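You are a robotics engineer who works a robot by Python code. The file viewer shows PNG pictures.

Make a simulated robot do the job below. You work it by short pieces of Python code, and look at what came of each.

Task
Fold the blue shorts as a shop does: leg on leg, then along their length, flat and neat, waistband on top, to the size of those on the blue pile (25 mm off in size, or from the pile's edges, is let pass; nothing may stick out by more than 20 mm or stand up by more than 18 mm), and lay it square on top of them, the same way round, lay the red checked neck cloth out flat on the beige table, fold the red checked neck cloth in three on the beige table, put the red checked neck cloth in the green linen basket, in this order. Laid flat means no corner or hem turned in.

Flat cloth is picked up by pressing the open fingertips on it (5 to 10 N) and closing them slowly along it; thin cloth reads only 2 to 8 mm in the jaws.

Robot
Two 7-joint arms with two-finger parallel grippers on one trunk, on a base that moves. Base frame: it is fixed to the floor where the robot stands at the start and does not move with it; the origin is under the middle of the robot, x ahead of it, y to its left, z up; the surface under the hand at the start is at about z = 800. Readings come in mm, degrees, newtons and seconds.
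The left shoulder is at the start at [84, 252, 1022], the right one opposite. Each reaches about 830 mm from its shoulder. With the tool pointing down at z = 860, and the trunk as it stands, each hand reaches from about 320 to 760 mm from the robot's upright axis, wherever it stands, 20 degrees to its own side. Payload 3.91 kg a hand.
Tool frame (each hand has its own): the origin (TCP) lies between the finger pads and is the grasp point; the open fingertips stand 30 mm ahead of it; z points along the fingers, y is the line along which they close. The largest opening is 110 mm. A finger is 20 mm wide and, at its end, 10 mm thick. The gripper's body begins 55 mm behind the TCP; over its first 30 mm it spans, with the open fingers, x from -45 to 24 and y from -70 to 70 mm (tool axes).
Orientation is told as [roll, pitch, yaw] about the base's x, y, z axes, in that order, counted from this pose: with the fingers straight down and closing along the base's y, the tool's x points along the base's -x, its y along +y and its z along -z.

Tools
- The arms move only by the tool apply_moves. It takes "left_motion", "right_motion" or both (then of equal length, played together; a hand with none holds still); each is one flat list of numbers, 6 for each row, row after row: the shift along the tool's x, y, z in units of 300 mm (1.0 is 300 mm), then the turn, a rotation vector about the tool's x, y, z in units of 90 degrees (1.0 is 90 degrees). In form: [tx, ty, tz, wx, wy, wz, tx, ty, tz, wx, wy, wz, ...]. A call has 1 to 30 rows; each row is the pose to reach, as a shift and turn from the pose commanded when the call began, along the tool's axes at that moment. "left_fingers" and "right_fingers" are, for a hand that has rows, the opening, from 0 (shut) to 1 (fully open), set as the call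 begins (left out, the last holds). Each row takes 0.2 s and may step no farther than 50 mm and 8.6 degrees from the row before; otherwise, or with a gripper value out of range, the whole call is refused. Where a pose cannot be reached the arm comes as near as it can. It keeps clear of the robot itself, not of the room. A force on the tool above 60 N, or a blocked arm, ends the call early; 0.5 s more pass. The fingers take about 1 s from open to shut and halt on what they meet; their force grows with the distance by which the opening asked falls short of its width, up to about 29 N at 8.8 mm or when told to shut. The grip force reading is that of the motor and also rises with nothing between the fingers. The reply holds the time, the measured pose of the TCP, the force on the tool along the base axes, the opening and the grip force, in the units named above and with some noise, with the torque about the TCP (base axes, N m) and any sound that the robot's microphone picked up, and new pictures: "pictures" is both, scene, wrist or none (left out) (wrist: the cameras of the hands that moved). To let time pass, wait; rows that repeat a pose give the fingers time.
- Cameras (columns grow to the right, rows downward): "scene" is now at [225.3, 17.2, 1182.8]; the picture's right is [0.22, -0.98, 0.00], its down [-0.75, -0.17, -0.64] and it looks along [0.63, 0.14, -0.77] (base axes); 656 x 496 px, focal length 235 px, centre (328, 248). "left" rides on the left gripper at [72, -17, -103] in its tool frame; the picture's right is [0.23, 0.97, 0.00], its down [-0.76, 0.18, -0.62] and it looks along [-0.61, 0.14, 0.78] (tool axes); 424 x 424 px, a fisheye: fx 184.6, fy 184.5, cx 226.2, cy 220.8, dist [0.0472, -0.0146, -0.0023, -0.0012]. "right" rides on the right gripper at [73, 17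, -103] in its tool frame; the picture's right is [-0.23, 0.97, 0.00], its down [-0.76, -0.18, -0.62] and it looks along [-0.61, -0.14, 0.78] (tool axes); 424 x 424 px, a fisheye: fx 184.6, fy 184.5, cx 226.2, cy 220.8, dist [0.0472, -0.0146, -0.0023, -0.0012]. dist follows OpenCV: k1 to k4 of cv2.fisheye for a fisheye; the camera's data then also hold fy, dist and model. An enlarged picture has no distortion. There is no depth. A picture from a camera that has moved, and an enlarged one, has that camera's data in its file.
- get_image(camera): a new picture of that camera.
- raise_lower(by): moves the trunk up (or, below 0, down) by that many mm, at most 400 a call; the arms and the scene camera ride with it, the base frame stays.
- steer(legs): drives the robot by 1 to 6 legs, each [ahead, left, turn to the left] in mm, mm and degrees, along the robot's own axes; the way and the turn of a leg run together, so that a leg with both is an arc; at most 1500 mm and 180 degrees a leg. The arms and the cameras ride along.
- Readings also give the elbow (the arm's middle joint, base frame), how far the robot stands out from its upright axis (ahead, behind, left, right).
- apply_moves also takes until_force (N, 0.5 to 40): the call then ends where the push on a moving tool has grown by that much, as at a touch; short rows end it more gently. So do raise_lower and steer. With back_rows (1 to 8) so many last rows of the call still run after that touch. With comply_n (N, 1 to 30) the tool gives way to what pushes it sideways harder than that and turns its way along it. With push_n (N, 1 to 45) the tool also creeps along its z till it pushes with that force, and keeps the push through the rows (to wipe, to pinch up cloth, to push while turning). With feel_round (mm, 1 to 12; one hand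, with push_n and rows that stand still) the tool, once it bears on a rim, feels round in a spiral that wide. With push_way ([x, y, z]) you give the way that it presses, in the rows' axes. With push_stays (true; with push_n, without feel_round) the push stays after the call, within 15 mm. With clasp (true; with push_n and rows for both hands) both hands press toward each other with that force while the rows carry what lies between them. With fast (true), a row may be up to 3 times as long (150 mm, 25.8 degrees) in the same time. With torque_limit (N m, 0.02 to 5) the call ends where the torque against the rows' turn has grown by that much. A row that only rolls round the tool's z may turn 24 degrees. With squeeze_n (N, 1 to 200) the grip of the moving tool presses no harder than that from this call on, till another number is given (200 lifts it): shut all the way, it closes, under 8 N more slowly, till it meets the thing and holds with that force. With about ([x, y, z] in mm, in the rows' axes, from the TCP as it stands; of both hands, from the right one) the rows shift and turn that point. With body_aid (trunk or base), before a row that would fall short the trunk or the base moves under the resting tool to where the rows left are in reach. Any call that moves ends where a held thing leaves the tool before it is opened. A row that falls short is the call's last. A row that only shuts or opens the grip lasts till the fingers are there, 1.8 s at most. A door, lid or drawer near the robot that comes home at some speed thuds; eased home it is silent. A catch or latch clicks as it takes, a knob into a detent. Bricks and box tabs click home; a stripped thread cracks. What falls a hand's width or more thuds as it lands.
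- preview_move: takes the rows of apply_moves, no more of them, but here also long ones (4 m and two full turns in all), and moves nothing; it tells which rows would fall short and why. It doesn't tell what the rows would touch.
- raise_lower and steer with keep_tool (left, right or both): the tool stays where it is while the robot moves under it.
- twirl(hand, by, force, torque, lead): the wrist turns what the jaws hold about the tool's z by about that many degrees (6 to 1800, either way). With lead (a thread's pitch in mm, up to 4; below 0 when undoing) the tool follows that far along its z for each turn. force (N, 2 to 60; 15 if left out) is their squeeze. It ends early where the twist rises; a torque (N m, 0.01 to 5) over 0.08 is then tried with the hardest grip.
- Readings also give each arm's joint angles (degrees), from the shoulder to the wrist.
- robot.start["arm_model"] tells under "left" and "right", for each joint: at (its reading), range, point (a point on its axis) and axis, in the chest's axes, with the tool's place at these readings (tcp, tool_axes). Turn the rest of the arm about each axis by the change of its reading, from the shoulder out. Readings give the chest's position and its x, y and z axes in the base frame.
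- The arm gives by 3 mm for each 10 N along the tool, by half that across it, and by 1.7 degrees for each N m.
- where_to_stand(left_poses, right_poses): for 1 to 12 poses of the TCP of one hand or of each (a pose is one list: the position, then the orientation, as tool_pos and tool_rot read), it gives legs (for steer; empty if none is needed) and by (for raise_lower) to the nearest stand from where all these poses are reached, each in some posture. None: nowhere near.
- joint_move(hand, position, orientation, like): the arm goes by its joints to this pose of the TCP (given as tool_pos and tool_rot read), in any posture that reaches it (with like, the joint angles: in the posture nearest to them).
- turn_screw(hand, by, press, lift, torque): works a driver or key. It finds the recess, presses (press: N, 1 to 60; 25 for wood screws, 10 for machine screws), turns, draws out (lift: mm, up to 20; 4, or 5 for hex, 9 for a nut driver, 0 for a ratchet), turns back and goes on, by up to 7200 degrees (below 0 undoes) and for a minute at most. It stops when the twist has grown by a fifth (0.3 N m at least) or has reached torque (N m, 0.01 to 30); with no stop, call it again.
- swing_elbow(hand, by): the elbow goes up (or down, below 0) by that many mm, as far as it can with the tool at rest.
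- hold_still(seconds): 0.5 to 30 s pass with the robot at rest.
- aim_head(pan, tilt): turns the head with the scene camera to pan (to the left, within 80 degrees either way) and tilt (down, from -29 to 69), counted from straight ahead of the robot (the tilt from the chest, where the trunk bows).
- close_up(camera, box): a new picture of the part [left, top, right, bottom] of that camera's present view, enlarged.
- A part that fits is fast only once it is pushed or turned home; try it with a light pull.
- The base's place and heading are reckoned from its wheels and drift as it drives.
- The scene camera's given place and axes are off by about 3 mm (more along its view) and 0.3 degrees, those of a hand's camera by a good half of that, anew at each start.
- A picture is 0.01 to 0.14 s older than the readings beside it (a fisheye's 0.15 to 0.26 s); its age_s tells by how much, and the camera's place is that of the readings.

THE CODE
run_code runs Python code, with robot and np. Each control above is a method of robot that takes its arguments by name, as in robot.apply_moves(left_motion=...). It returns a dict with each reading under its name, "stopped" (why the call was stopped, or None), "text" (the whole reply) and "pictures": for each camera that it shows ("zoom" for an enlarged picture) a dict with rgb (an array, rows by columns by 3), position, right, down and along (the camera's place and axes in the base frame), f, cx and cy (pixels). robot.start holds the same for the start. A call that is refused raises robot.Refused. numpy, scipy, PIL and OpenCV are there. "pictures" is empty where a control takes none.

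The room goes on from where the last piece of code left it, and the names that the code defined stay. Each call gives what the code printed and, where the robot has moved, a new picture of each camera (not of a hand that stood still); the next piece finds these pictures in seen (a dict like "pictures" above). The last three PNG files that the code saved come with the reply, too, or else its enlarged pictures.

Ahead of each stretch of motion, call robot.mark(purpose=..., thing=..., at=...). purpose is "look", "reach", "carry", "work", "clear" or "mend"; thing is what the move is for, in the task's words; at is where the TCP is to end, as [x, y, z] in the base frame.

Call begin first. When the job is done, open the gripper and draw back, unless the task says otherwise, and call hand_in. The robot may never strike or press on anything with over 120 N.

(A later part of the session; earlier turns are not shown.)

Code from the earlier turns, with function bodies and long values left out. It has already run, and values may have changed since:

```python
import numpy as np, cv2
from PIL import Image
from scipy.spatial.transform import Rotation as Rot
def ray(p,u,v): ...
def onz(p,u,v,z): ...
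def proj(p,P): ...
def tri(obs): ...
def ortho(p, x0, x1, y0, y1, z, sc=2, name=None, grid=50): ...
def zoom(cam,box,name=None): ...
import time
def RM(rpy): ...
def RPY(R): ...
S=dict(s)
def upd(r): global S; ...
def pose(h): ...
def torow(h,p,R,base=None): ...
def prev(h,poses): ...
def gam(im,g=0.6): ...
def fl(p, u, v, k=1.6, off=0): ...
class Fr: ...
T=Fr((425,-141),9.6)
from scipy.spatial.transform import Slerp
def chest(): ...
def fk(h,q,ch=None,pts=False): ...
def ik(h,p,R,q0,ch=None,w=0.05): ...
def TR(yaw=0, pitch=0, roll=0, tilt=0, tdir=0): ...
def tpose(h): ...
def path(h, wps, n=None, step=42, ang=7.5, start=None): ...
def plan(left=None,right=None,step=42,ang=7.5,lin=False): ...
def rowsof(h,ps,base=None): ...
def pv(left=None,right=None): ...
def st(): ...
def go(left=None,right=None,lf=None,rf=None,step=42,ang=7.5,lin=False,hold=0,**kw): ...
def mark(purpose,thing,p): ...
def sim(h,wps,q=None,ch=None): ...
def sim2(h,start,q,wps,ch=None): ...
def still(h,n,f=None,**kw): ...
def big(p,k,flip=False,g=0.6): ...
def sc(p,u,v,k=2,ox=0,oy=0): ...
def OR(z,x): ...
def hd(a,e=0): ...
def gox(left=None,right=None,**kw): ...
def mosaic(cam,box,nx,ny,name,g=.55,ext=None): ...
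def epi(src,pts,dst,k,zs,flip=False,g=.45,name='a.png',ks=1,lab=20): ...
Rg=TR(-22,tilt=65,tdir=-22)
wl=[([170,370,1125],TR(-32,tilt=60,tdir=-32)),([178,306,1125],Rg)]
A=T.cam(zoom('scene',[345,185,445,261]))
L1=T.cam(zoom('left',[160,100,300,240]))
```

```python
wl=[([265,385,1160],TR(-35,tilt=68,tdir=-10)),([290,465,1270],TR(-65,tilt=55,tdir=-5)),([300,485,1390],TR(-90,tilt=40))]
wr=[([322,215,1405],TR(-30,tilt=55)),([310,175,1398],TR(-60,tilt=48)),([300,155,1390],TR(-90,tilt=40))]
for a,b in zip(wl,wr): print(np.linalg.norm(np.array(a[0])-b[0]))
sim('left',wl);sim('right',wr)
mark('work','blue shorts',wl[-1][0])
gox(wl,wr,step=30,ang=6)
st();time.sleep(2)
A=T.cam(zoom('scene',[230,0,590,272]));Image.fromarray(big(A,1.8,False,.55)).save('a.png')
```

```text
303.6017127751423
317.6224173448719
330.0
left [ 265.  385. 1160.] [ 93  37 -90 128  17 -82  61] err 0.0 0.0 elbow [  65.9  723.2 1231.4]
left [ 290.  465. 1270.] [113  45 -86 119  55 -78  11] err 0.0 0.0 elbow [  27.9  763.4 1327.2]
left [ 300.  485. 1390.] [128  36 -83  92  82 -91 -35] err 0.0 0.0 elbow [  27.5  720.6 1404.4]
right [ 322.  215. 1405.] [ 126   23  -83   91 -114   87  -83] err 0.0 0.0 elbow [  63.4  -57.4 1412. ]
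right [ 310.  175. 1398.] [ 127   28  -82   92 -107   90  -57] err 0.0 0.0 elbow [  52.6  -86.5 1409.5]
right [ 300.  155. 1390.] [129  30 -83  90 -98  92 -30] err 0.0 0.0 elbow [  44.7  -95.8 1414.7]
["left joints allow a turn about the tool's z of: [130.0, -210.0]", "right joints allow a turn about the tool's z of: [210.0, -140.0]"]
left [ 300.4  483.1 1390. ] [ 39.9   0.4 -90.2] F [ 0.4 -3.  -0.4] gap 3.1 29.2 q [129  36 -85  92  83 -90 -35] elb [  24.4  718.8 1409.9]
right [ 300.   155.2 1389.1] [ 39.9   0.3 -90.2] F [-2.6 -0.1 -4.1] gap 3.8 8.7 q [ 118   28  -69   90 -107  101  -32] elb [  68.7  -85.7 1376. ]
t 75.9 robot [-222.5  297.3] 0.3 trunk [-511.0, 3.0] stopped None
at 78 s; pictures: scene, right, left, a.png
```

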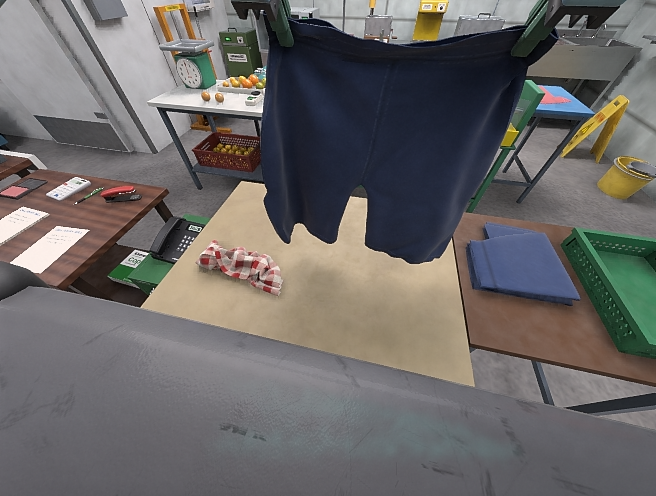

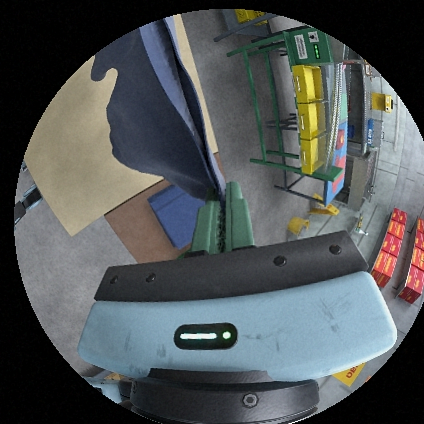

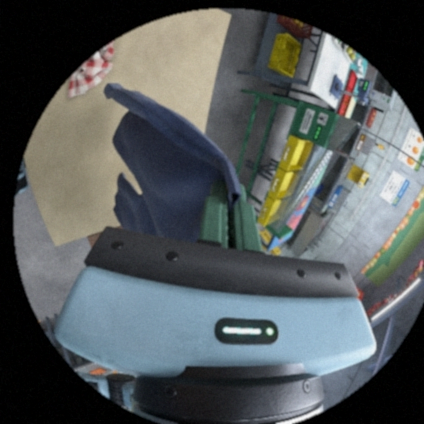

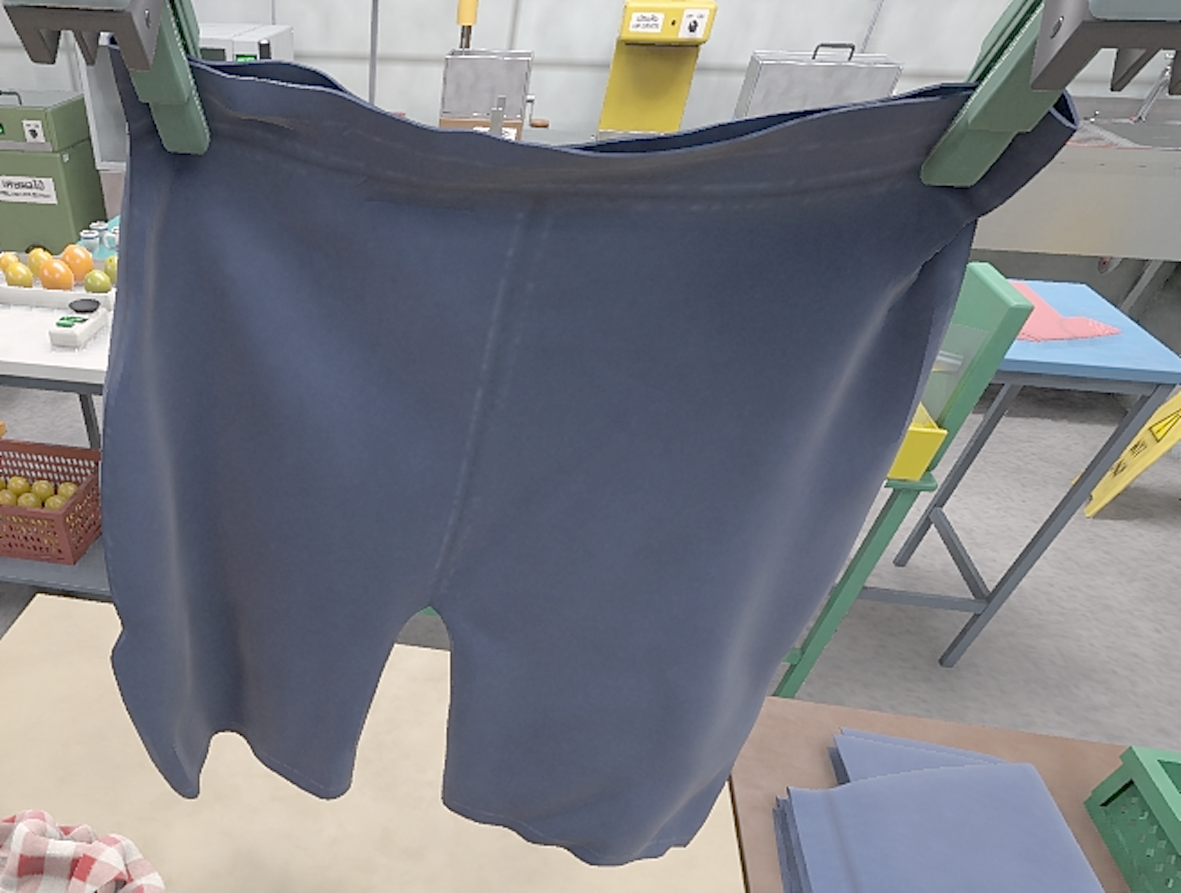

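```python
def onu(p,u,v,U):
    d=ray(p,u,v);o=np.array(p['position']);return o+d*(U-o[0])/d[0]
for n,uv in {'waist c':(545,148),'wl':(112,42),'wr':(1078,125),'crotch':(432,607),'Lin':(340,797),'Rin':(445,803),'Lout':(190,797),'Lout2':(113,655),'Rout':(690,843),'Rlow':(610,865)}.items():
    print(n,onu(*sc(A,*uv,1.8),315))
L1=T.cam(zoom('left',[90,70,250,230]));R1=T.cam(zoom('right',[80,20,250,190]))
Image.fromarray(np.hstack([big(L1,1.6,False,.5),big(R1,1.6,False,.5)])).save('b.png')
```

```text
waist c [ 315.   316.6 1367.1]
wl [ 315.   512.4 1396.2]
wr [ 315.   117.7 1381.1]
crotch [ 315.   339.9 1127.6]
Lin [315.  399.9 916.9]
Rin [315.  307.1 932.9]
Lout [315.  547.3 879.1]
Lout2 [ 315.   590.5 1042.4]
Rout [315.  104.5 935.2]
Rlow [315.  155.8 888.8]
at 81 s; pictures: b.png
```

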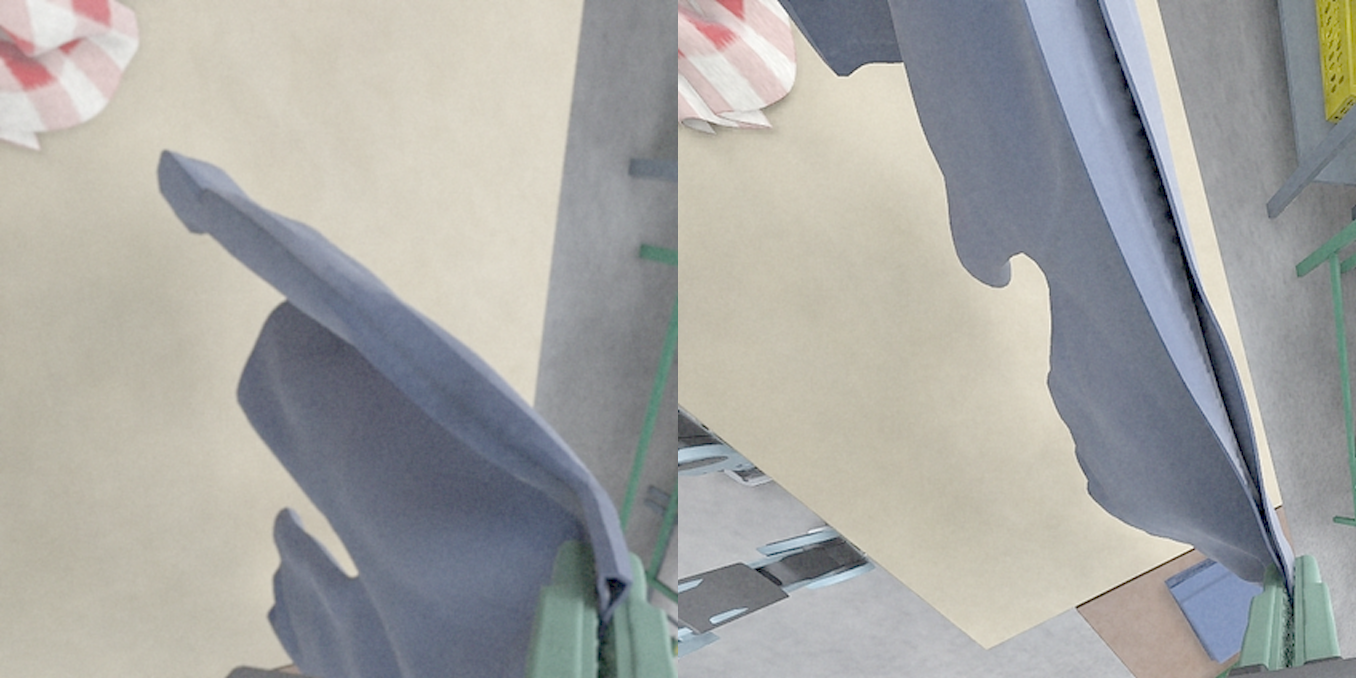

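```python
def chest_at(u,v,hdg,tr):
    # tr: trunk rise from the start height
    k=tr/228; x=67+(-12-67)*k; z=1033+227*k; pit=34.6+(7.9-34.6)*k
    Rz=Rot.from_euler('z',hdg+T.th,degrees=True).as_matrix()
    return T.b([u,v,0])+Rz@np.array([x,0,z]),Rz@Rot.from_euler('y',pit,degrees=True).as_matrix()
def test(h,ch,poses,q0,verbose=False):
    q=np.array(q0,float);out=[]
    for p,R in poses:
        for _ in range(2): q,e=ik(h,T.b(p),T.R@R,q,ch)
        out.append(round(e))
        if verbose: print(h,p,np.round(q).astype(int),round(e,1),T.t(fk(h,q,ch,True)[2][3]))
    return out
vz=[(500,1310),(380,1170),(260,1050),(140,930),(20,840)]
for hdg,v,tr in [(0,200,228),(0,200,120),(0,150,60),(-15,280,120),(-15,280,60),(-30,350,120),(-30,350,60),(-30,400,120)]:
    ch=chest_at(-215,v,hdg,tr)
    a=test('left',ch,[([465,y,z],TR(-180,tilt=25,tdir=-20)) for y,z in vz],[130,30,-85,60,83,-90,-120])
    b=test('right',ch,[([135,y,z],TR(-180,tilt=t,tdir=90)) for (y,z),t in zip(vz,(50,45,40,35,30))],[120,10,-70,90,-107,90,60])
    print(hdg,v,tr,a,b)
```

```text
0 200 228 [4, 0, 0, 28, 100] [0, 0, 0, 0, 0]
0 200 120 [13, 0, 0, 0, 51] [0, 0, 0, 0, 0]
0 150 60 [32, 0, 0, 0, 8] [23, 0, 0, 0, 0]
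-15 280 120 [0, 0, 0, 0, 38] [0, 0, 0, 0, 0]
-15 280 60 [0, 0, 0, 0, 17] [0, 0, 0, 0, 0]
-30 350 120 [0, 0, 0, 0, 27] [0, 0, 0, 0, 0]
-30 350 60 [0, 0, 0, 0, 5] [0, 0, 0, 0, 0]
-30 400 120 [0, 0, 0, 0, 55] [0, 0, 0, 0, 0]
at 81 s; pictures: none, as the robot has not moved
```

```python
wl=[([360,520,1380],TR(-115,tilt=36)),([430,520,1365],TR(-148,tilt=32)),([477,490,1345],TR(-180,tilt=32,tdir=15))]
wr=[([220,216,1380],TR(-115,tilt=38,tdir=25)),([147,342,1365],TR(-148,tilt=40,tdir=55)),([141,490,1345],TR(-180,tilt=45,tdir=85))]
for a,b in zip(wl,wr): print(np.linalg.norm(np.array(a[0])-b[0]))
wl2=[([477,270,1075],TR(-180,tilt=32,tdir=0))];wr2=[([141,270,1075],TR(-180,tilt=35,tdir=85))]
sim('left',wl+wl2);sim('right',wr+wr2)
print(pv(wl+wl2,wr+wr2))
```

```text
334.6879143321432
334.3246924772384
336.0
left [ 360.  520. 1380.] [127  33 -88  76  85 -87 -73] err 0.0 0.0 elbow [  37.5  705.1 1405. ]
left [ 430.  520. 1365.] [ 124   20  -90   48   88  -85 -121] err 0.1 0.1 elbow [  71.6  634.6 1400.4]
left [ 477.  490. 1345.] [ 121   -2  -94   12   84  -82 -168] err 6.4 6.4 elbow [  88.8  507.5 1385.1]
left [ 477.  270. 1075.] [  96  -20  -96   11   77  -58 -144] err 9.5 9.5 elbow [  85.9  408.  1245.2]
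right [ 220.  216. 1380.] [120  30 -68 103 -92  93  11] err 0.0 0.0 elbow [  58.7  -99.9 1384.1]
right [ 147.  342. 1365.] [120  20 -69 106 -85  79  62] err 0.0 0.0 elbow [  78.5  -42.6 1391. ]
right [ 141.  490. 1345.] [114   0 -70  84 -78  66  90] err 0.0 0.0 elbow [ 100.    71.6 1363.4]
right [ 141.  270. 1075.] [ 91  38 -87 121 -94  57  82] err 0.0 0.0 elbow [  62.3 -139.3 1225.7]
left hand would fall short: row 3, 4 (row 3: the arm would meet the other arm; short by 15.0 mm and 9.0 degrees; the last pose is in reach with the trunk moved by -50.0 mm; with body_aid the robot looks for a place from which the rows are in reach)
right hand would fall short: row 3 (row 3: the arm would meet the other arm; short by 14.0 mm and 4.0 degrees; another posture of the arm reaches the last pose; with body_aid the robot looks for a place from which the rows are in reach)
at 81 s; pictures: scene
```

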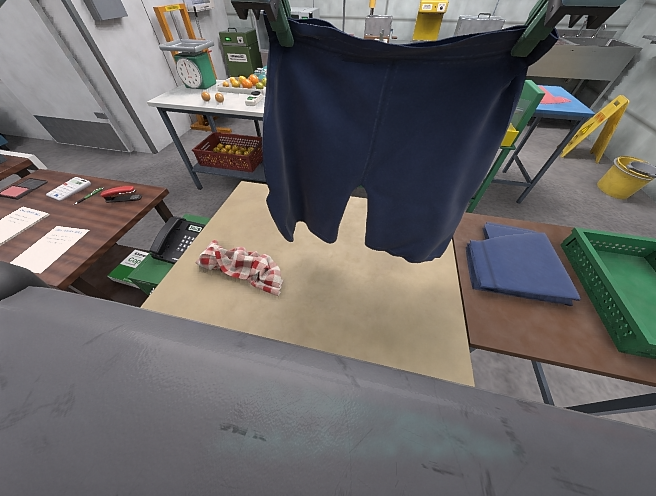

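```python
def stand():
    x,y,a=S['robot x, y, heading'];p=T.t([x,y,0]);return p[0],p[1],a-T.th
def xf(w,new):
    u0,v0,h0=stand();u,v,h=new
    Rz=Rot.from_euler('z',h0-h,degrees=True).as_matrix()
    return [(Rz@(np.array(p,float)-[u,v,0])+[u0,v0,0],Rz@R) for p,R in w]
def mid(h,w,k=.5):
    p0,Ra=tpose(h);return [(p0+(np.array(w[0][0])-p0)*k,Slerp([0,1],Rot.from_matrix(np.array([Ra,w[0][1]])))(k).as_matrix())]+list(w)
vz=[(490,1335),(400,1210),(280,1090),(150,960),(20,842)]
for new in [(-205,330,-25),(-205,380,-30),(-200,330,-35),(-200,400,-40)]:
    wl=[([477,y,z],TR(-180,tilt=25,tdir=-10)) for y,z in vz];wr=[([141,y,z],TR(-180,tilt=t,tdir=80)) for (y,z),t in zip(vz,(50,45,40,35,30))]
    print(new,pv(mid('left',xf(wl,new)),mid('right',xf(wr,new))))
    for tr in (228,120,40):
        ch=chest_at(*new,tr)
        print(tr,test('left',ch,wl,[130,30,-85,60,83,-90,-120]),test('right',ch,wr,[120,10,-70,90,-107,90,60]))
```

```text
(-205, 330, -25) left hand would fall short: row 6 (row 6: the arm is stretched; short by 169.0 mm and 0.0 degrees; the last pose is in reach with the trunk moved by -300.0 mm; with body_aid the robot looks for a place from which the rows are in reach)
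228 [0, 0, 0, 0, 90] [0, 0, 0, 0, 0]
120 [0, 0, 0, 0, 38] [0, 0, 0, 0, 0]
40 [0, 0, 0, 0, 11] [0, 0, 0, 0, 0]
(-205, 380, -30) left hand would fall short: row 5, 6 (row 5: the arm is stretched; short by 12.0 mm and 0.0 degrees; no clear posture reaches the last pose from here; it does with the base 100.0 mm ahead and 0.0 to the left and the trunk moved by -150.0; with body_aid the robot looks for a place from which the rows are in reach)
228 [0, 0, 0, 5, 103] [0, 0, 0, 0, 0]
120 [0, 0, 0, 0, 50] [0, 0, 0, 0, 0]
40 [6, 0, 0, 0, 23] [0, 0, 0, 0, 0]
(-200, 330, -35) left hand would fall short: row 6 (row 6: the arm is stretched; short by 98.0 mm and 0.0 degrees; the last pose is in reach with the trunk moved by -100.0 mm; with body_aid the robot looks for a place from which the rows are in reach)
right hand would fall short: row 2, 3 (row 2: the arm would meet the robot's body; short by 85.0 mm and 14.0 degrees; another posture of the arm reaches the last pose; with body_aid the robot looks for a place from which the rows are in reach)
228 [0, 0, 0, 0, 54] [0, 0, 0, 0, 0]
120 [0, 0, 0, 0, 3] [0, 0, 0, 0, 0]
40 [38, 0, 0, 0, 0] [20, 0, 0, 0, 0]
(-200, 400, -40) left hand would fall short: row 6 (row 6: the arm is stretched; short by 137.0 mm and 0.0 degrees; the last pose is in reach with the trunk moved by -150.0 mm; with body_aid the robot looks for a place from which the rows are in reach)
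right hand would fall short: row 2 (row 2: the arm would meet the robot's body; short by 15.0 mm and 3.0 degrees; another posture of the arm reaches the last pose; with body_aid the robot looks for a place from which the rows are in reach)
228 [0, 0, 0, 0, 79] [0, 0, 0, 0, 0]
120 [0, 0, 0, 0, 26] [0, 0, 0, 0, 0]
40 [43, 0, 0, 0, 0] [1, 0, 0, 0, 0]
at 81 s; pictures: scene
```

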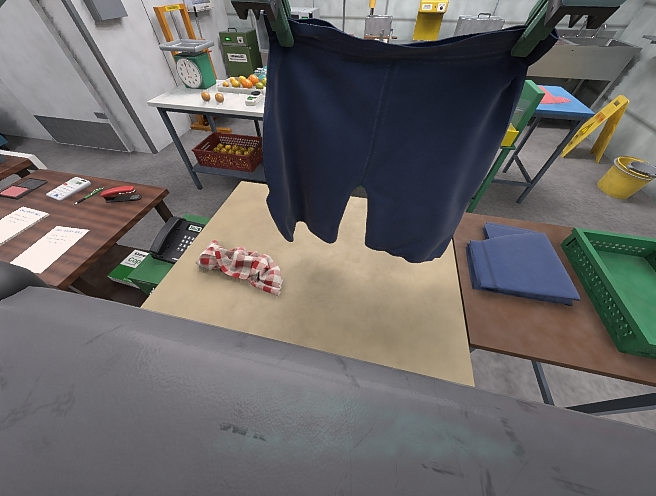

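```python
new=(-205,300,-26)
wl=[([477,y,z],TR(-180,tilt=25,tdir=-10)) for y,z in vz];wr=[([141,y,z],TR(-180,tilt=t,tdir=80)) for (y,z),t in zip(vz,(50,45,40,35,30))]
t=pv(mid('left',xf(wl[:4],new)),mid('right',xf(wr[:4],new)));print(t)
for tr in (120,40):
    ch=chest_at(*new,tr)
    print(tr,test('left',ch,wl,[130,30,-85,60,83,-90,-120]),test('right',ch,wr,[120,10,-70,90,-107,90,60]))
def leg_to(u,v,h):
    # one leg is an arc: the straight way is turned by half the turn
    u0,v0,h0=stand();d=np.radians(h-h0);D=np.array([u-u0,v-v0]);a=np.radians(h0)+d/2
    k=1 if abs(d)<1e-6 else (d/2)/np.sin(d/2)
    return [float(k*(D[0]*np.cos(a)+D[1]*np.sin(a))),float(k*(-D[0]*np.sin(a)+D[1]*np.cos(a))),float(h-h0)]
if 'every row' in t:
    mark('carry','blue shorts',[477,490,1335])
    r=upd(robot.steer(legs=[leg_to(*new)],keep_tool='both'));st()
```

```text
right hand would fall short: row 2, 3 (row 2: the arm would meet the robot's body; short by 59.0 mm and 11.0 degrees; another posture of the arm reaches the last pose; with body_aid the robot looks for a place from which the rows are in reach)
120 [0, 0, 0, 0, 18] [0, 0, 0, 0, 0]
40 [6, 0, 0, 0, 0] [13, 0, 0, 0, 0]
at 81 s; pictures: scene
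```

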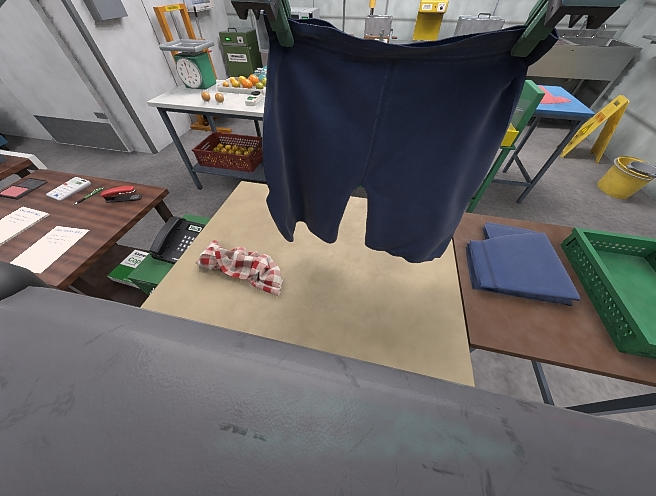

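```python
for new in [(-205,335,-25),(-210,330,-23),(-210,320,-20),(-210,310,-17)]:
    t=pv(mid('left',xf(wl[:4],new)),mid('right',xf(wr[:4],new)));print(new,t)
    for tr in (40,0):
        ch=chest_at(*new,tr)
        print(tr,test('left',ch,wl[2:]+[([477,20,842],TR(-180,tilt=35,tdir=-25))],[130,30,-85,60,83,-90,-120]))
```

```text
(-205, 335, -25) every row is in reach
40 [0, 0, 14, 0]
0 [0, 0, 4, 0]
(-210, 330, -23) left hand would fall short: row 5 (row 5: the arm is stretched; short by 15.0 mm and 0.0 degrees; the last pose is in reach with the trunk moved by -100.0 mm; with body_aid the robot looks for a place from which the rows are in reach)
40 [0, 0, 20, 0]
0 [0, 0, 10, 0]
(-210, 320, -20) left hand would fall short: row 5 (row 5: the arm is stretched; short by 28.0 mm and 0.0 degrees; the last pose is in reach with the trunk moved by -100.0 mm; with body_aid the robot looks for a place from which the rows are in reach)
40 [0, 0, 24, 0]
0 [0, 0, 15, 0]
(-210, 310, -17) left hand would fall short: row 5 (row 5: the arm is stretched; short by 40.0 mm and 0.0 degrees; the last pose is in reach with the trunk moved by -150.0 mm; with body_aid the robot looks for a place from which the rows are in reach)
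40 [0, 0, 29, 4]
0 [0, 0, 20, 0]
at 81 s; pictures: scene
```

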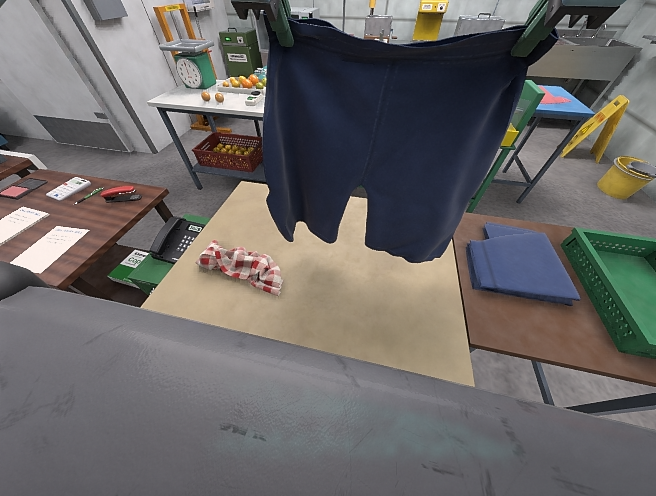

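```python
new=(-205,342,-25)
mark('carry','blue shorts',[477,490,1335])
r=upd(robot.steer(legs=[leg_to(*new)],keep_tool='both'));st()
wl=[([360,510,1380],TR(-115,tilt=36)),([430,510,1360],TR(-148,tilt=30)),([477,490,1335],TR(-180,tilt=25,tdir=-10))]
wr=[([220,204,1380],TR(-115,tilt=40,tdir=25)),([146,330,1360],TR(-148,tilt=45,tdir=55)),([139,490,1335],TR(-180,tilt=50,tdir=80))]
gox(wl,wr,step=28,ang=5);st()
```

```text
left [ 302.4  480.5 1390. ] [ 40.    0.2 -90.3] F [-0.2 -2.6 -0.3] gap 3.1 29.1 q [ 140   60  -86  115   86 -109  -17] elb [ 155.3  750.8 1388. ]
right [ 299.9  152.1 1389.1] [ 40.1  -0.1 -90.5] F [-2.6  1.  -3.7] gap 3.8 8.7 q [ 118    5  -68   70 -105   88  -50] elb [ -28.3  -22.8 1385. ]
t 85.1 robot [-201.4  343. ] -25.5 trunk [-511.0, 3.0] stopped None
["left joints allow a turn about the tool's z of: [30.0, -300.0]", "right joints allow a turn about the tool's z of: [110.0, -40.0]"]
left [ 473.5  491.3 1334.4] [   4.5   23.7 -179. ] F [-12.6  -0.2  -0.2] gap 3.1 29.1 q [ 127   51  -92   73   87  -96 -135] elb [ 195.5  695.2 1370.9]
right [ 143.   487.5 1334.8] [-49.2   8.  175.4] F [12.4 -0.6 -0.8] gap 3.8 8.8 q [106 -16 -62  82 -83  67  77] elb [  20.7   86.8 1318. ]
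t 90.7 robot [-201.6  343. ] -25.5 trunk [-511.0, 3.0] stopped None
at 91 s; pictures: scene, right, left
```

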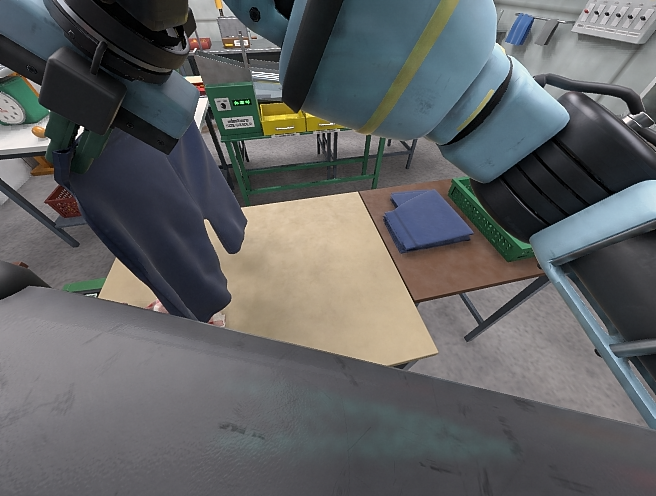

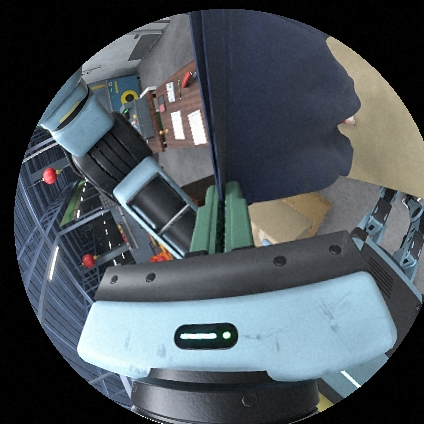

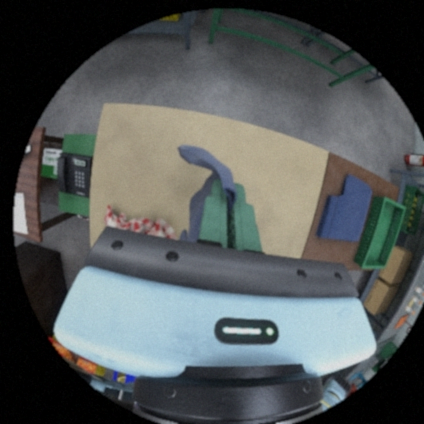

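```python
vz=[(493,1290),(445,1240),(360,1160),(260,1065),(170,980)]
wl=[([471,y,z],TR(-180,tilt=25,tdir=-10)) for y,z in vz];wr=[([145,y,z],TR(-180,tilt=t,tdir=85)) for (y,z),t in zip(vz,(50,48,45,42,40))]
mark('carry','blue shorts',wl[-1][0])
gox(wl,wr,step=30);st()
```

```text
["left joints allow a turn about the tool's z of: [50.0, -290.0]", "right joints allow a turn about the tool's z of: [140.0, -200.0]"]
left [477.8 167.9 982.3] [   4.2   25.3 -179.1] F [-6.6 -0.9  0.1] gap 3.1 29.3 q [  91    4  -99   34   73  -62 -117] elb [ 205.3  415.5 1211.1]
right [146.2 173.6 979.8] [-40.2   3.4 179.3] F [ 6.1 -0.3  0.8] gap 3.5 8.8 q [ 70  28 -76  98 -84  65  34] elb [-116.  -127.3 1121.1]
t 94.7 robot [-201.5  342.9] -25.5 trunk [-511.0, 3.0] stopped None
at 95 s; pictures: scene, right, left
```

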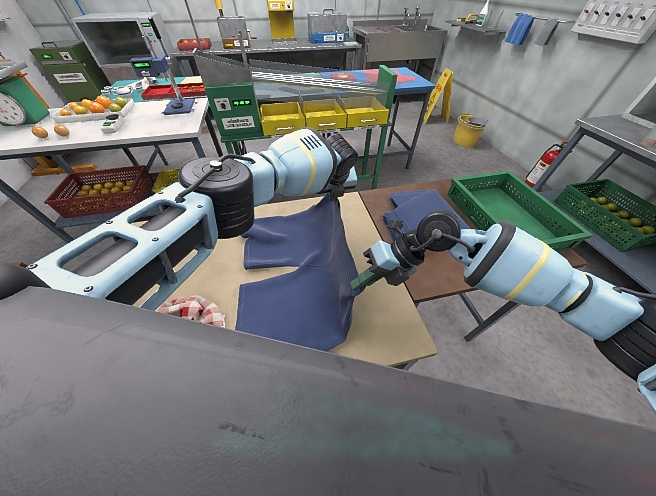

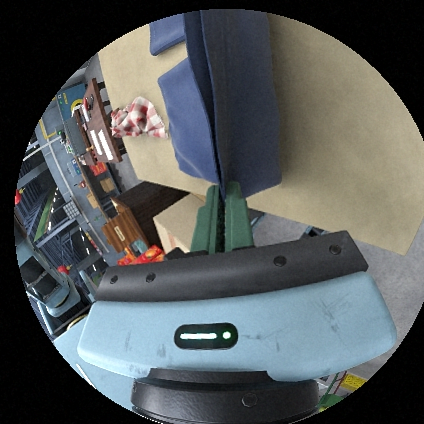

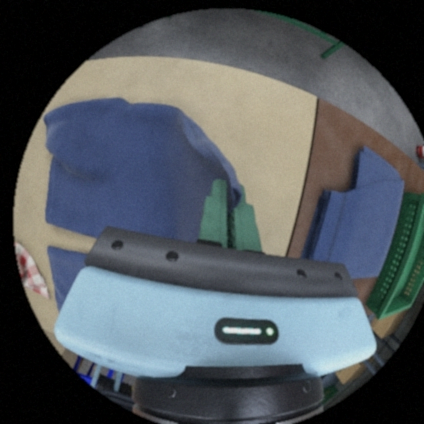

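```python
def torow(h,p,R,base=None):
    p0,Rr=base if base is not None else pose(h)
    if base is None:
        F=np.array(S[h+'_wrist_force'],float)
        if np.linalg.norm(F)>4.5: p0=p0-0.22*F
    return list(Rr.T@(np.array(p)-p0)/300)+list(Rot.from_matrix(Rr.T@R).as_rotvec(degrees=True)/90)
mark('carry','blue shorts',[471,25,842])
r=upd(robot.steer(legs=[leg_to(-205,250,-22)],keep_tool='both'));st()
r=upd(robot.raise_lower(by=-170,keep_tool='both'));st()
print(S['chest position'],S['chest axes'])
ortho(T.cam(robot.get_image(camera='scene')['pictures']['scene']),-50,720,-150,700,802,1.2,'a.png',100)
```

```text
left [477.7 169.  980.5] [   4.4   25.1 -179.1] F [-6.6 -1.1  0.2] gap 3.1 29.4 q [  93   18 -102   55   72  -61 -112] elb [ 220.1  424.1 1223. ]
right [147.2 174.1 979.2] [-40.2   3.2 179.6] F [ 6.2 -0.3  0. ] gap 3.5 8.4 q [ 70  21 -80 100 -92  61  48] elb [ -65.3 -181.8 1114.1]
t 97.3 robot [-205.7  248.5] -22.2 trunk [-512.0, 3.0] stopped None
left [476.2 169.3 981.1] [   4.2   25.  -179.1] F [-5.6 -1.   0.1] gap 3.1 29.5 q [ 130   30  -91   82   74  -84 -105] elb [ 286.4  469.8 1127.1]
right [148.6 172.  980.9] [-40.4   3.3 179. ] F [ 5.  -0.2  0.2] gap 3.5 9.0 q [103  18 -63 119 -88  77  73] elb [  27.1 -205.5  990.1]
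t 100.3 robot [-205.8  248.3] -22.2 trunk [-342.0, 173.0] stopped None
[235.6, 56.2, 1090.3] [[0.836, -0.1836, -0.5172], [0.2145, 0.9767, 0.0], [0.5051, -0.1109, 0.8559]]
at 100 s; pictures: scene, a.png
```

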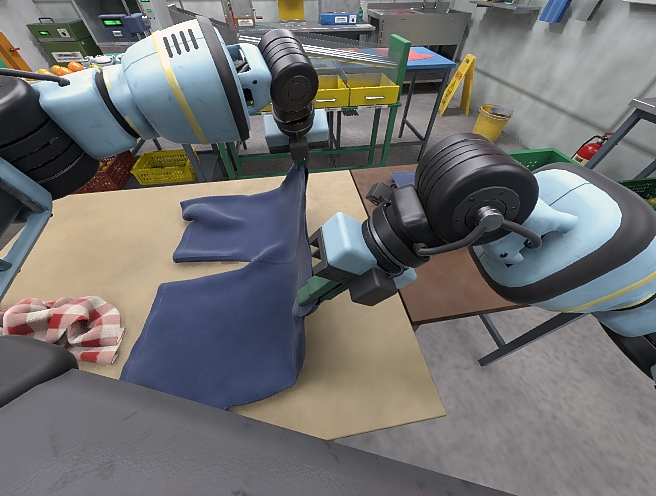

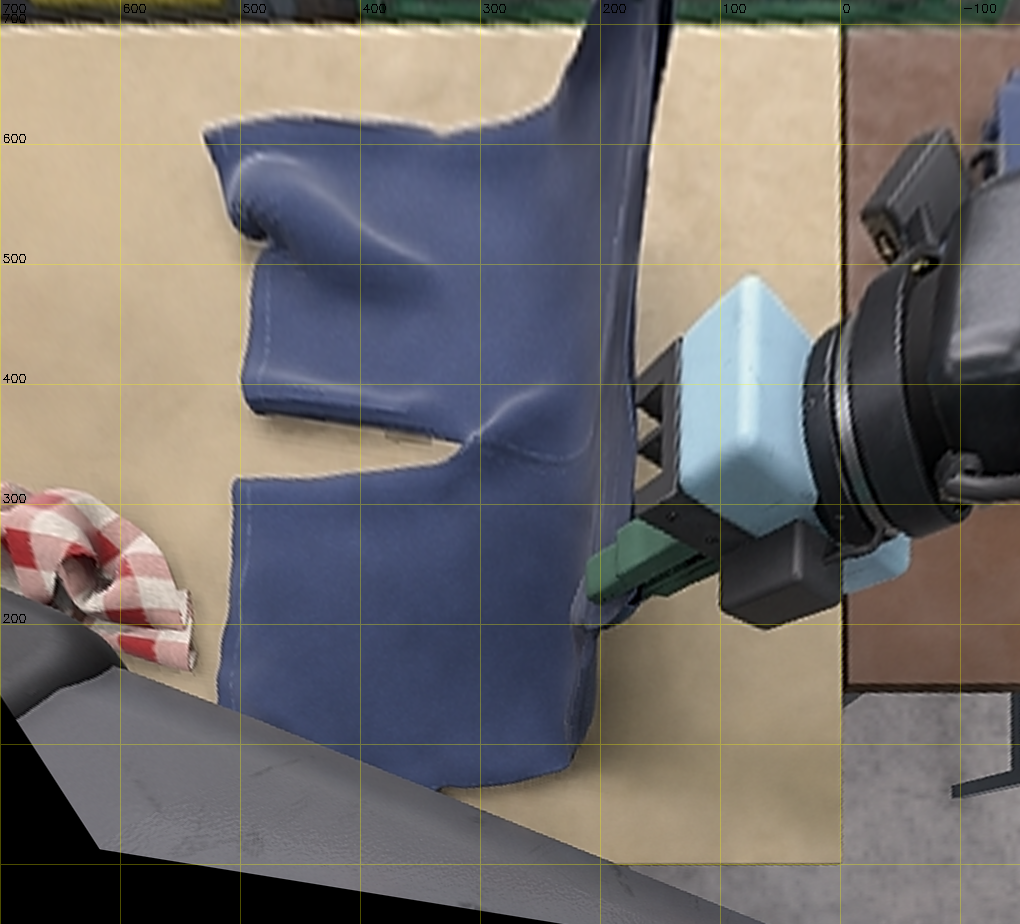

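```python
wl=[([490,105,915],TR(-180,tilt=24,tdir=10)),([500,58,862],TR(-180,tilt=24,tdir=20)),([500,46,842],TR(-180,tilt=24,tdir=25))]
wr=[([163,100,912],TR(-180,tilt=36,tdir=90)),([174,52,860],TR(-180,tilt=32,tdir=90)),([174,36,840],TR(-180,tilt=30,tdir=90))]
gox(wl,wr,step=22);st()
ortho(T.cam(robot.get_image(camera='scene')['pictures']['scene']),-50,720,-150,700,802,1.2,'a.png',100)
```

```text
NOT MOVED: left hand would fall short: row 3 (row 3: the arm is stretched; short by 10.0 mm and 1.0 degrees; the last pose is in reach with the trunk moved by -50.0 mm; with body_aid the robot looks for a place from which the rows are in reach)
left [476.2 169.3 981.1] [   4.2   25.  -179.1] F [-5.6 -1.   0.1] gap 3.1 29.5 q [ 130   30  -91   82   74  -84 -105] elb [ 286.4  469.8 1127.1]
right [148.6 172.  980.9] [-40.4   3.3 179. ] F [ 5.  -0.2  0.2] gap 3.5 9.0 q [103  18 -63 119 -88  77  73] elb [  27.1 -205.5  990.1]
t 100.3 robot [-205.8  248.3] -22.2 trunk [-342.0, 173.0] stopped None
at 101 s; pictures: scene, a.png
```

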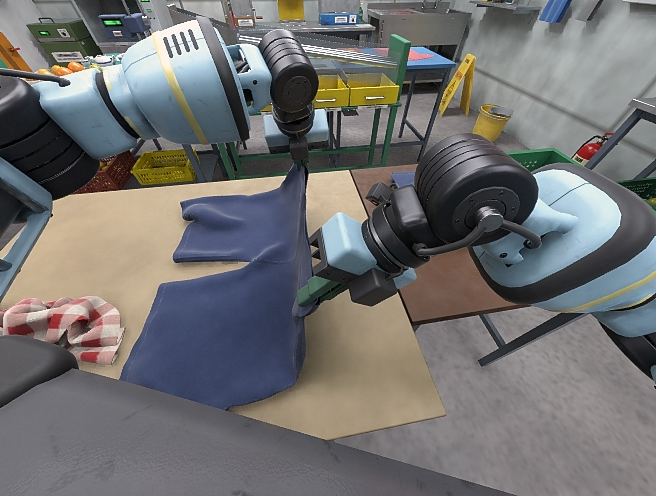

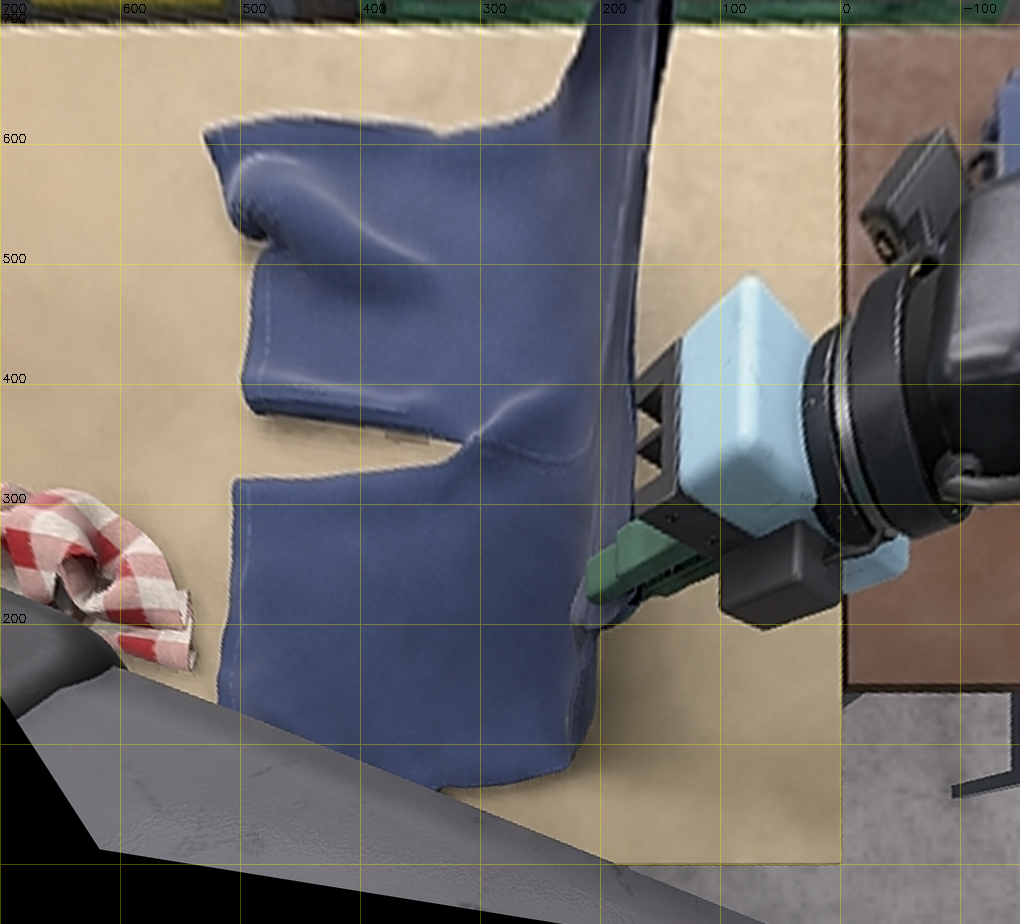

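```python
wl=[([486,105,915],TR(-180,tilt=26,tdir=5)),([495,60,860],TR(-180,tilt=27,tdir=8)),([495,50,838],TR(-180,tilt=28,tdir=10))]
wr=[([161,100,912],TR(-180,tilt=36,tdir=90)),([171,50,860],TR(-180,tilt=32,tdir=90)),([171,36,839],TR(-180,tilt=30,tdir=90))]
gox(wl,wr,step=22);st()
ortho(T.cam(robot.get_image(camera='scene')['pictures']['scene']),-50,720,-150,700,802,1.2,'a.png',100)
```

```text
["left joints allow a turn about the tool's z of: [60.0, -290.0]", "right joints allow a turn about the tool's z of: [120.0, -220.0]"]
left [495.   48.9 838.7] [ -5.   28.  178.6] F [-1.1 -1.8  2.6] gap 3.5 28.6 q [ 116   -1  -97   42   64  -75 -109] elb [ 250.2  297.5 1049.1]
right [171.3  36.7 838.3] [ -29.9   -0.1 -179.4] F [1.4 0.2 0.8] gap 3.5 9.1 q [ 92  34 -68 110 -91  80  48] elb [ -51.7 -263.1  948. ]
t 103.1 robot [-205.8  248.3] -22.2 trunk [-342.0, 173.0] stopped None
at 103 s; pictures: scene, right, left, a.png
```

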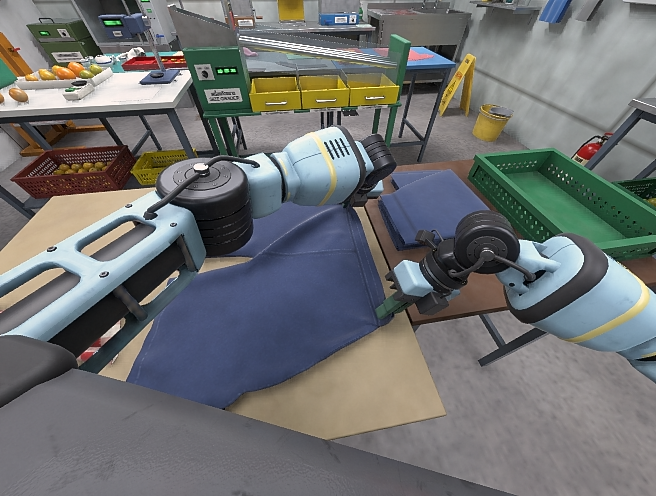

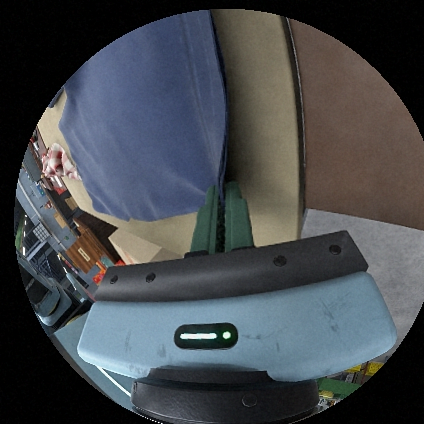

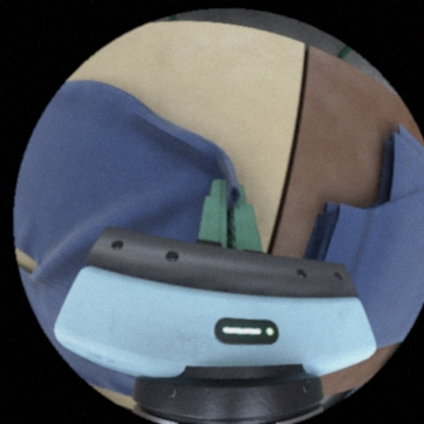

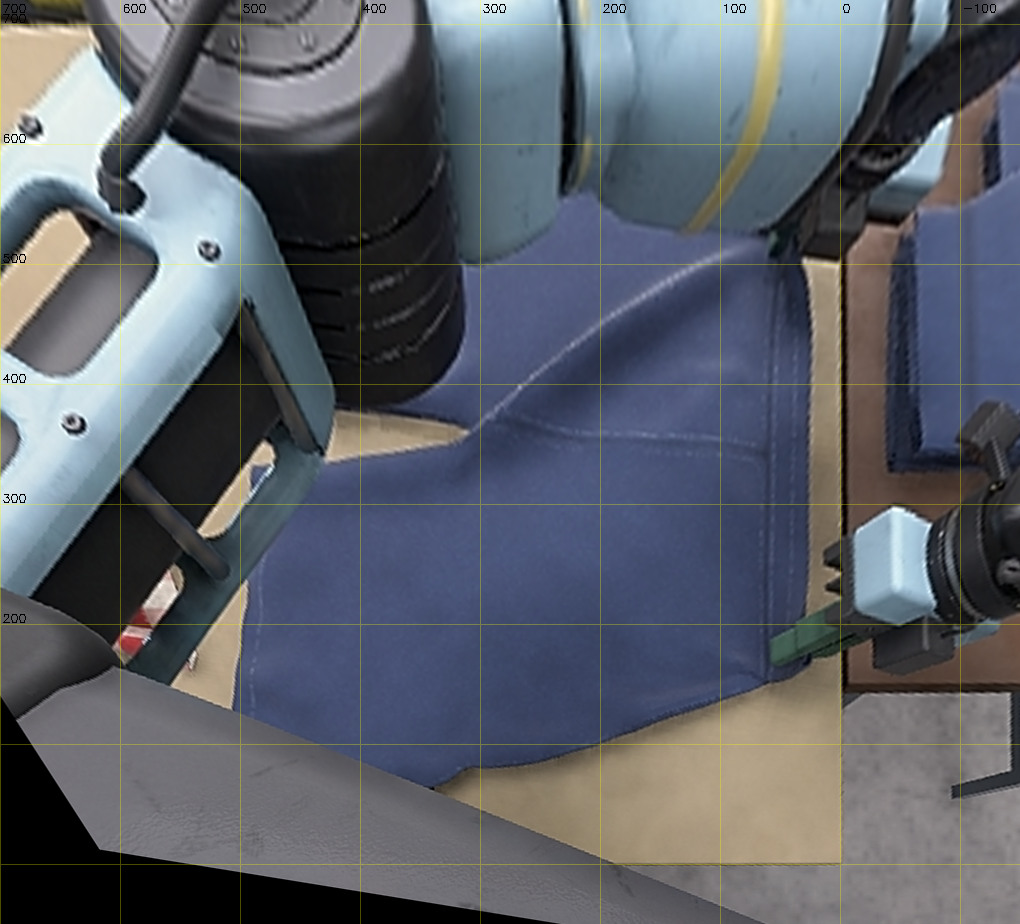

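```python
mark('clear','blue shorts',[490,30,900])
still('left',1,45)
wl=[([492,36,862],TR(-180,tilt=28,tdir=5)),([485,70,940],TR(-180,tilt=28,tdir=0)),([500,330,1010],TR(-180,tilt=30,tdir=0)),([540,560,990],TR(-180,tilt=35,tdir=10))]
mark('reach','blue shorts',wl[-1][0])
gox(wl,lf=60,step=40);st()
ortho(T.cam(robot.get_image(camera='scene')['pictures']['scene']),-50,720,-150,700,802,1.2,'a.png',100)
ortho(T.cam(robot.get_image(camera='left')['pictures']['left']),-50,720,-150,700,802,1.2,'b.png',100)
```

```text
["left joints allow a turn about the tool's z of: [60.0, -290.0]"]
["left joints allow a turn about the tool's z of: [30.0, -310.0]"]
left [539.3 560.4 991. ] [ -6.9  34.2 177.7] F [-0.2 -1.6  0.9] gap 59.5 0.1 q [ 132   76  -92   92   67  -75 -141] elb [ 174.8  704.7 1098.8]
right [171.4  36.8 838.5] [ -29.9   -0.1 -179.5] F [1.  0.2 0.9] gap 3.5 8.4 q [ 92  34 -68 111 -91  80  48] elb [ -51.5 -263.2  947. ]
t 107.6 robot [-205.8  248.3] -22.2 trunk [-342.0, 173.0] stopped None
at 108 s; pictures: scene, left, a.png, b.png
```

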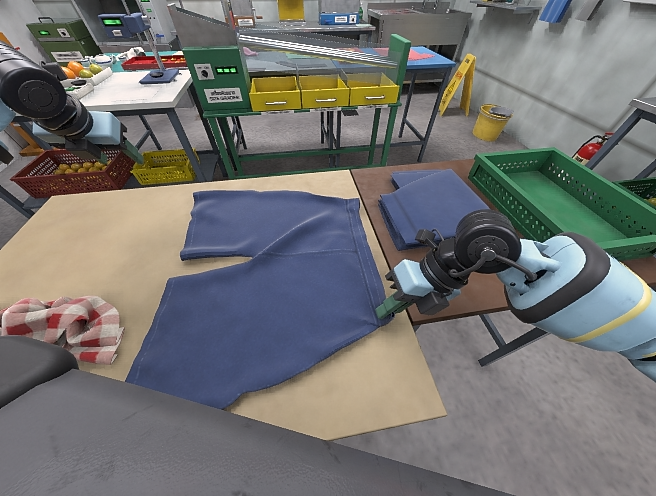

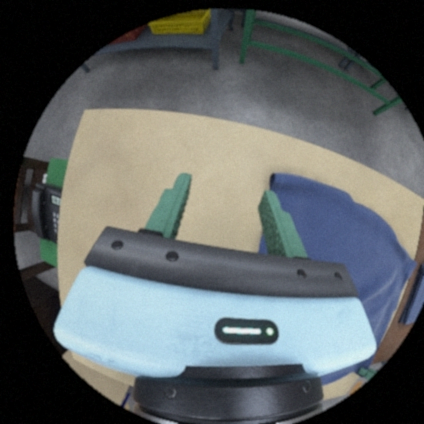

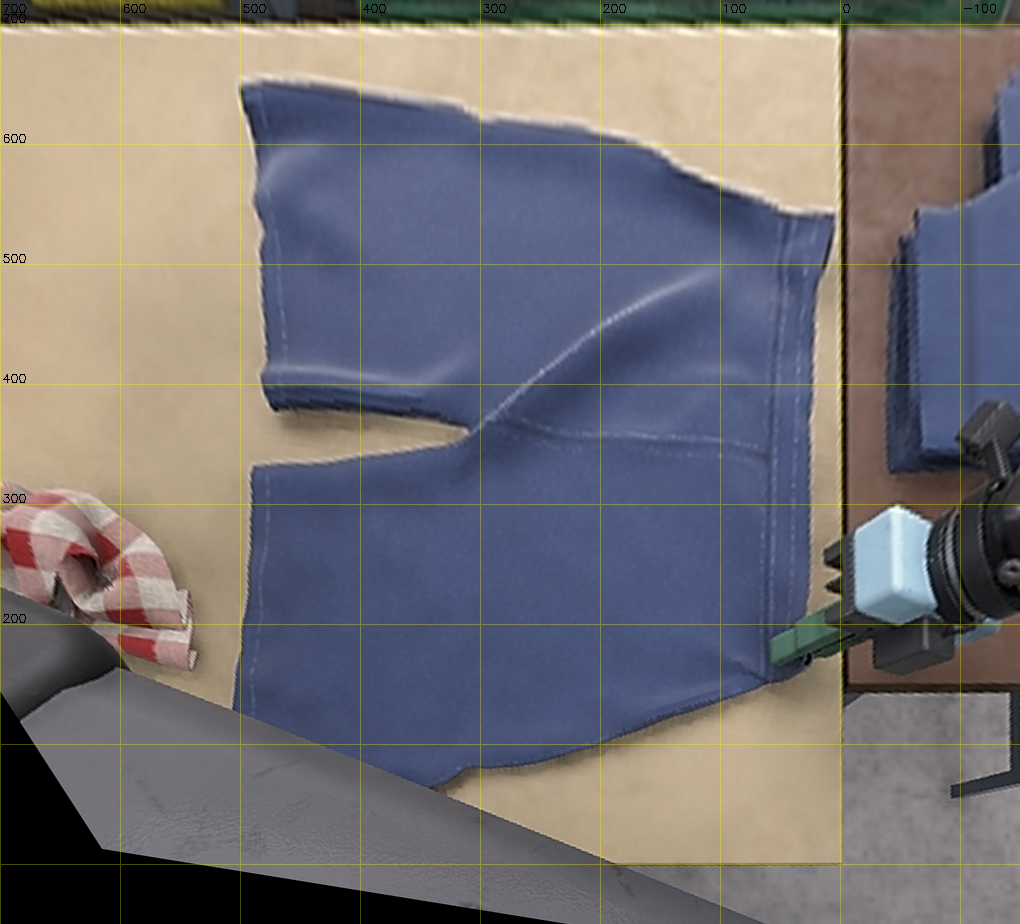

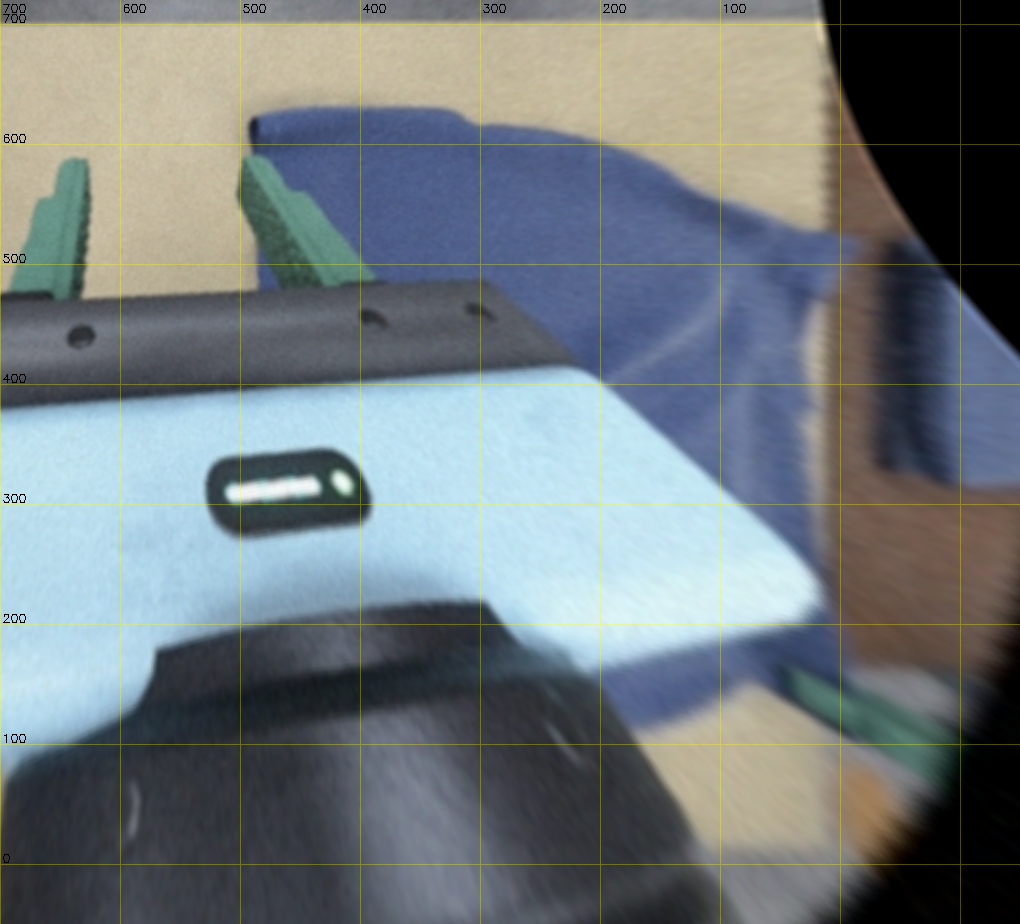

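```python
A=T.cam(zoom('scene',[165,175,295,273]));B=T.cam(zoom('scene',[250,175,400,288]))
Image.fromarray(gam(np.vstack([A['rgb'],B['rgb']]),.6)).save('a.png')
L1=T.cam(zoom('left',[240,150,360,270]));Image.fromarray(big(L1,2,False,.6)).save('b.png')
R1=T.cam(robot.get_image(camera='right')['pictures']['right']);ortho(R1,-50,720,-150,700,802,1.2,'c.png',100)
```

```text
at 108 s; pictures: a.png, b.png, c.png
```

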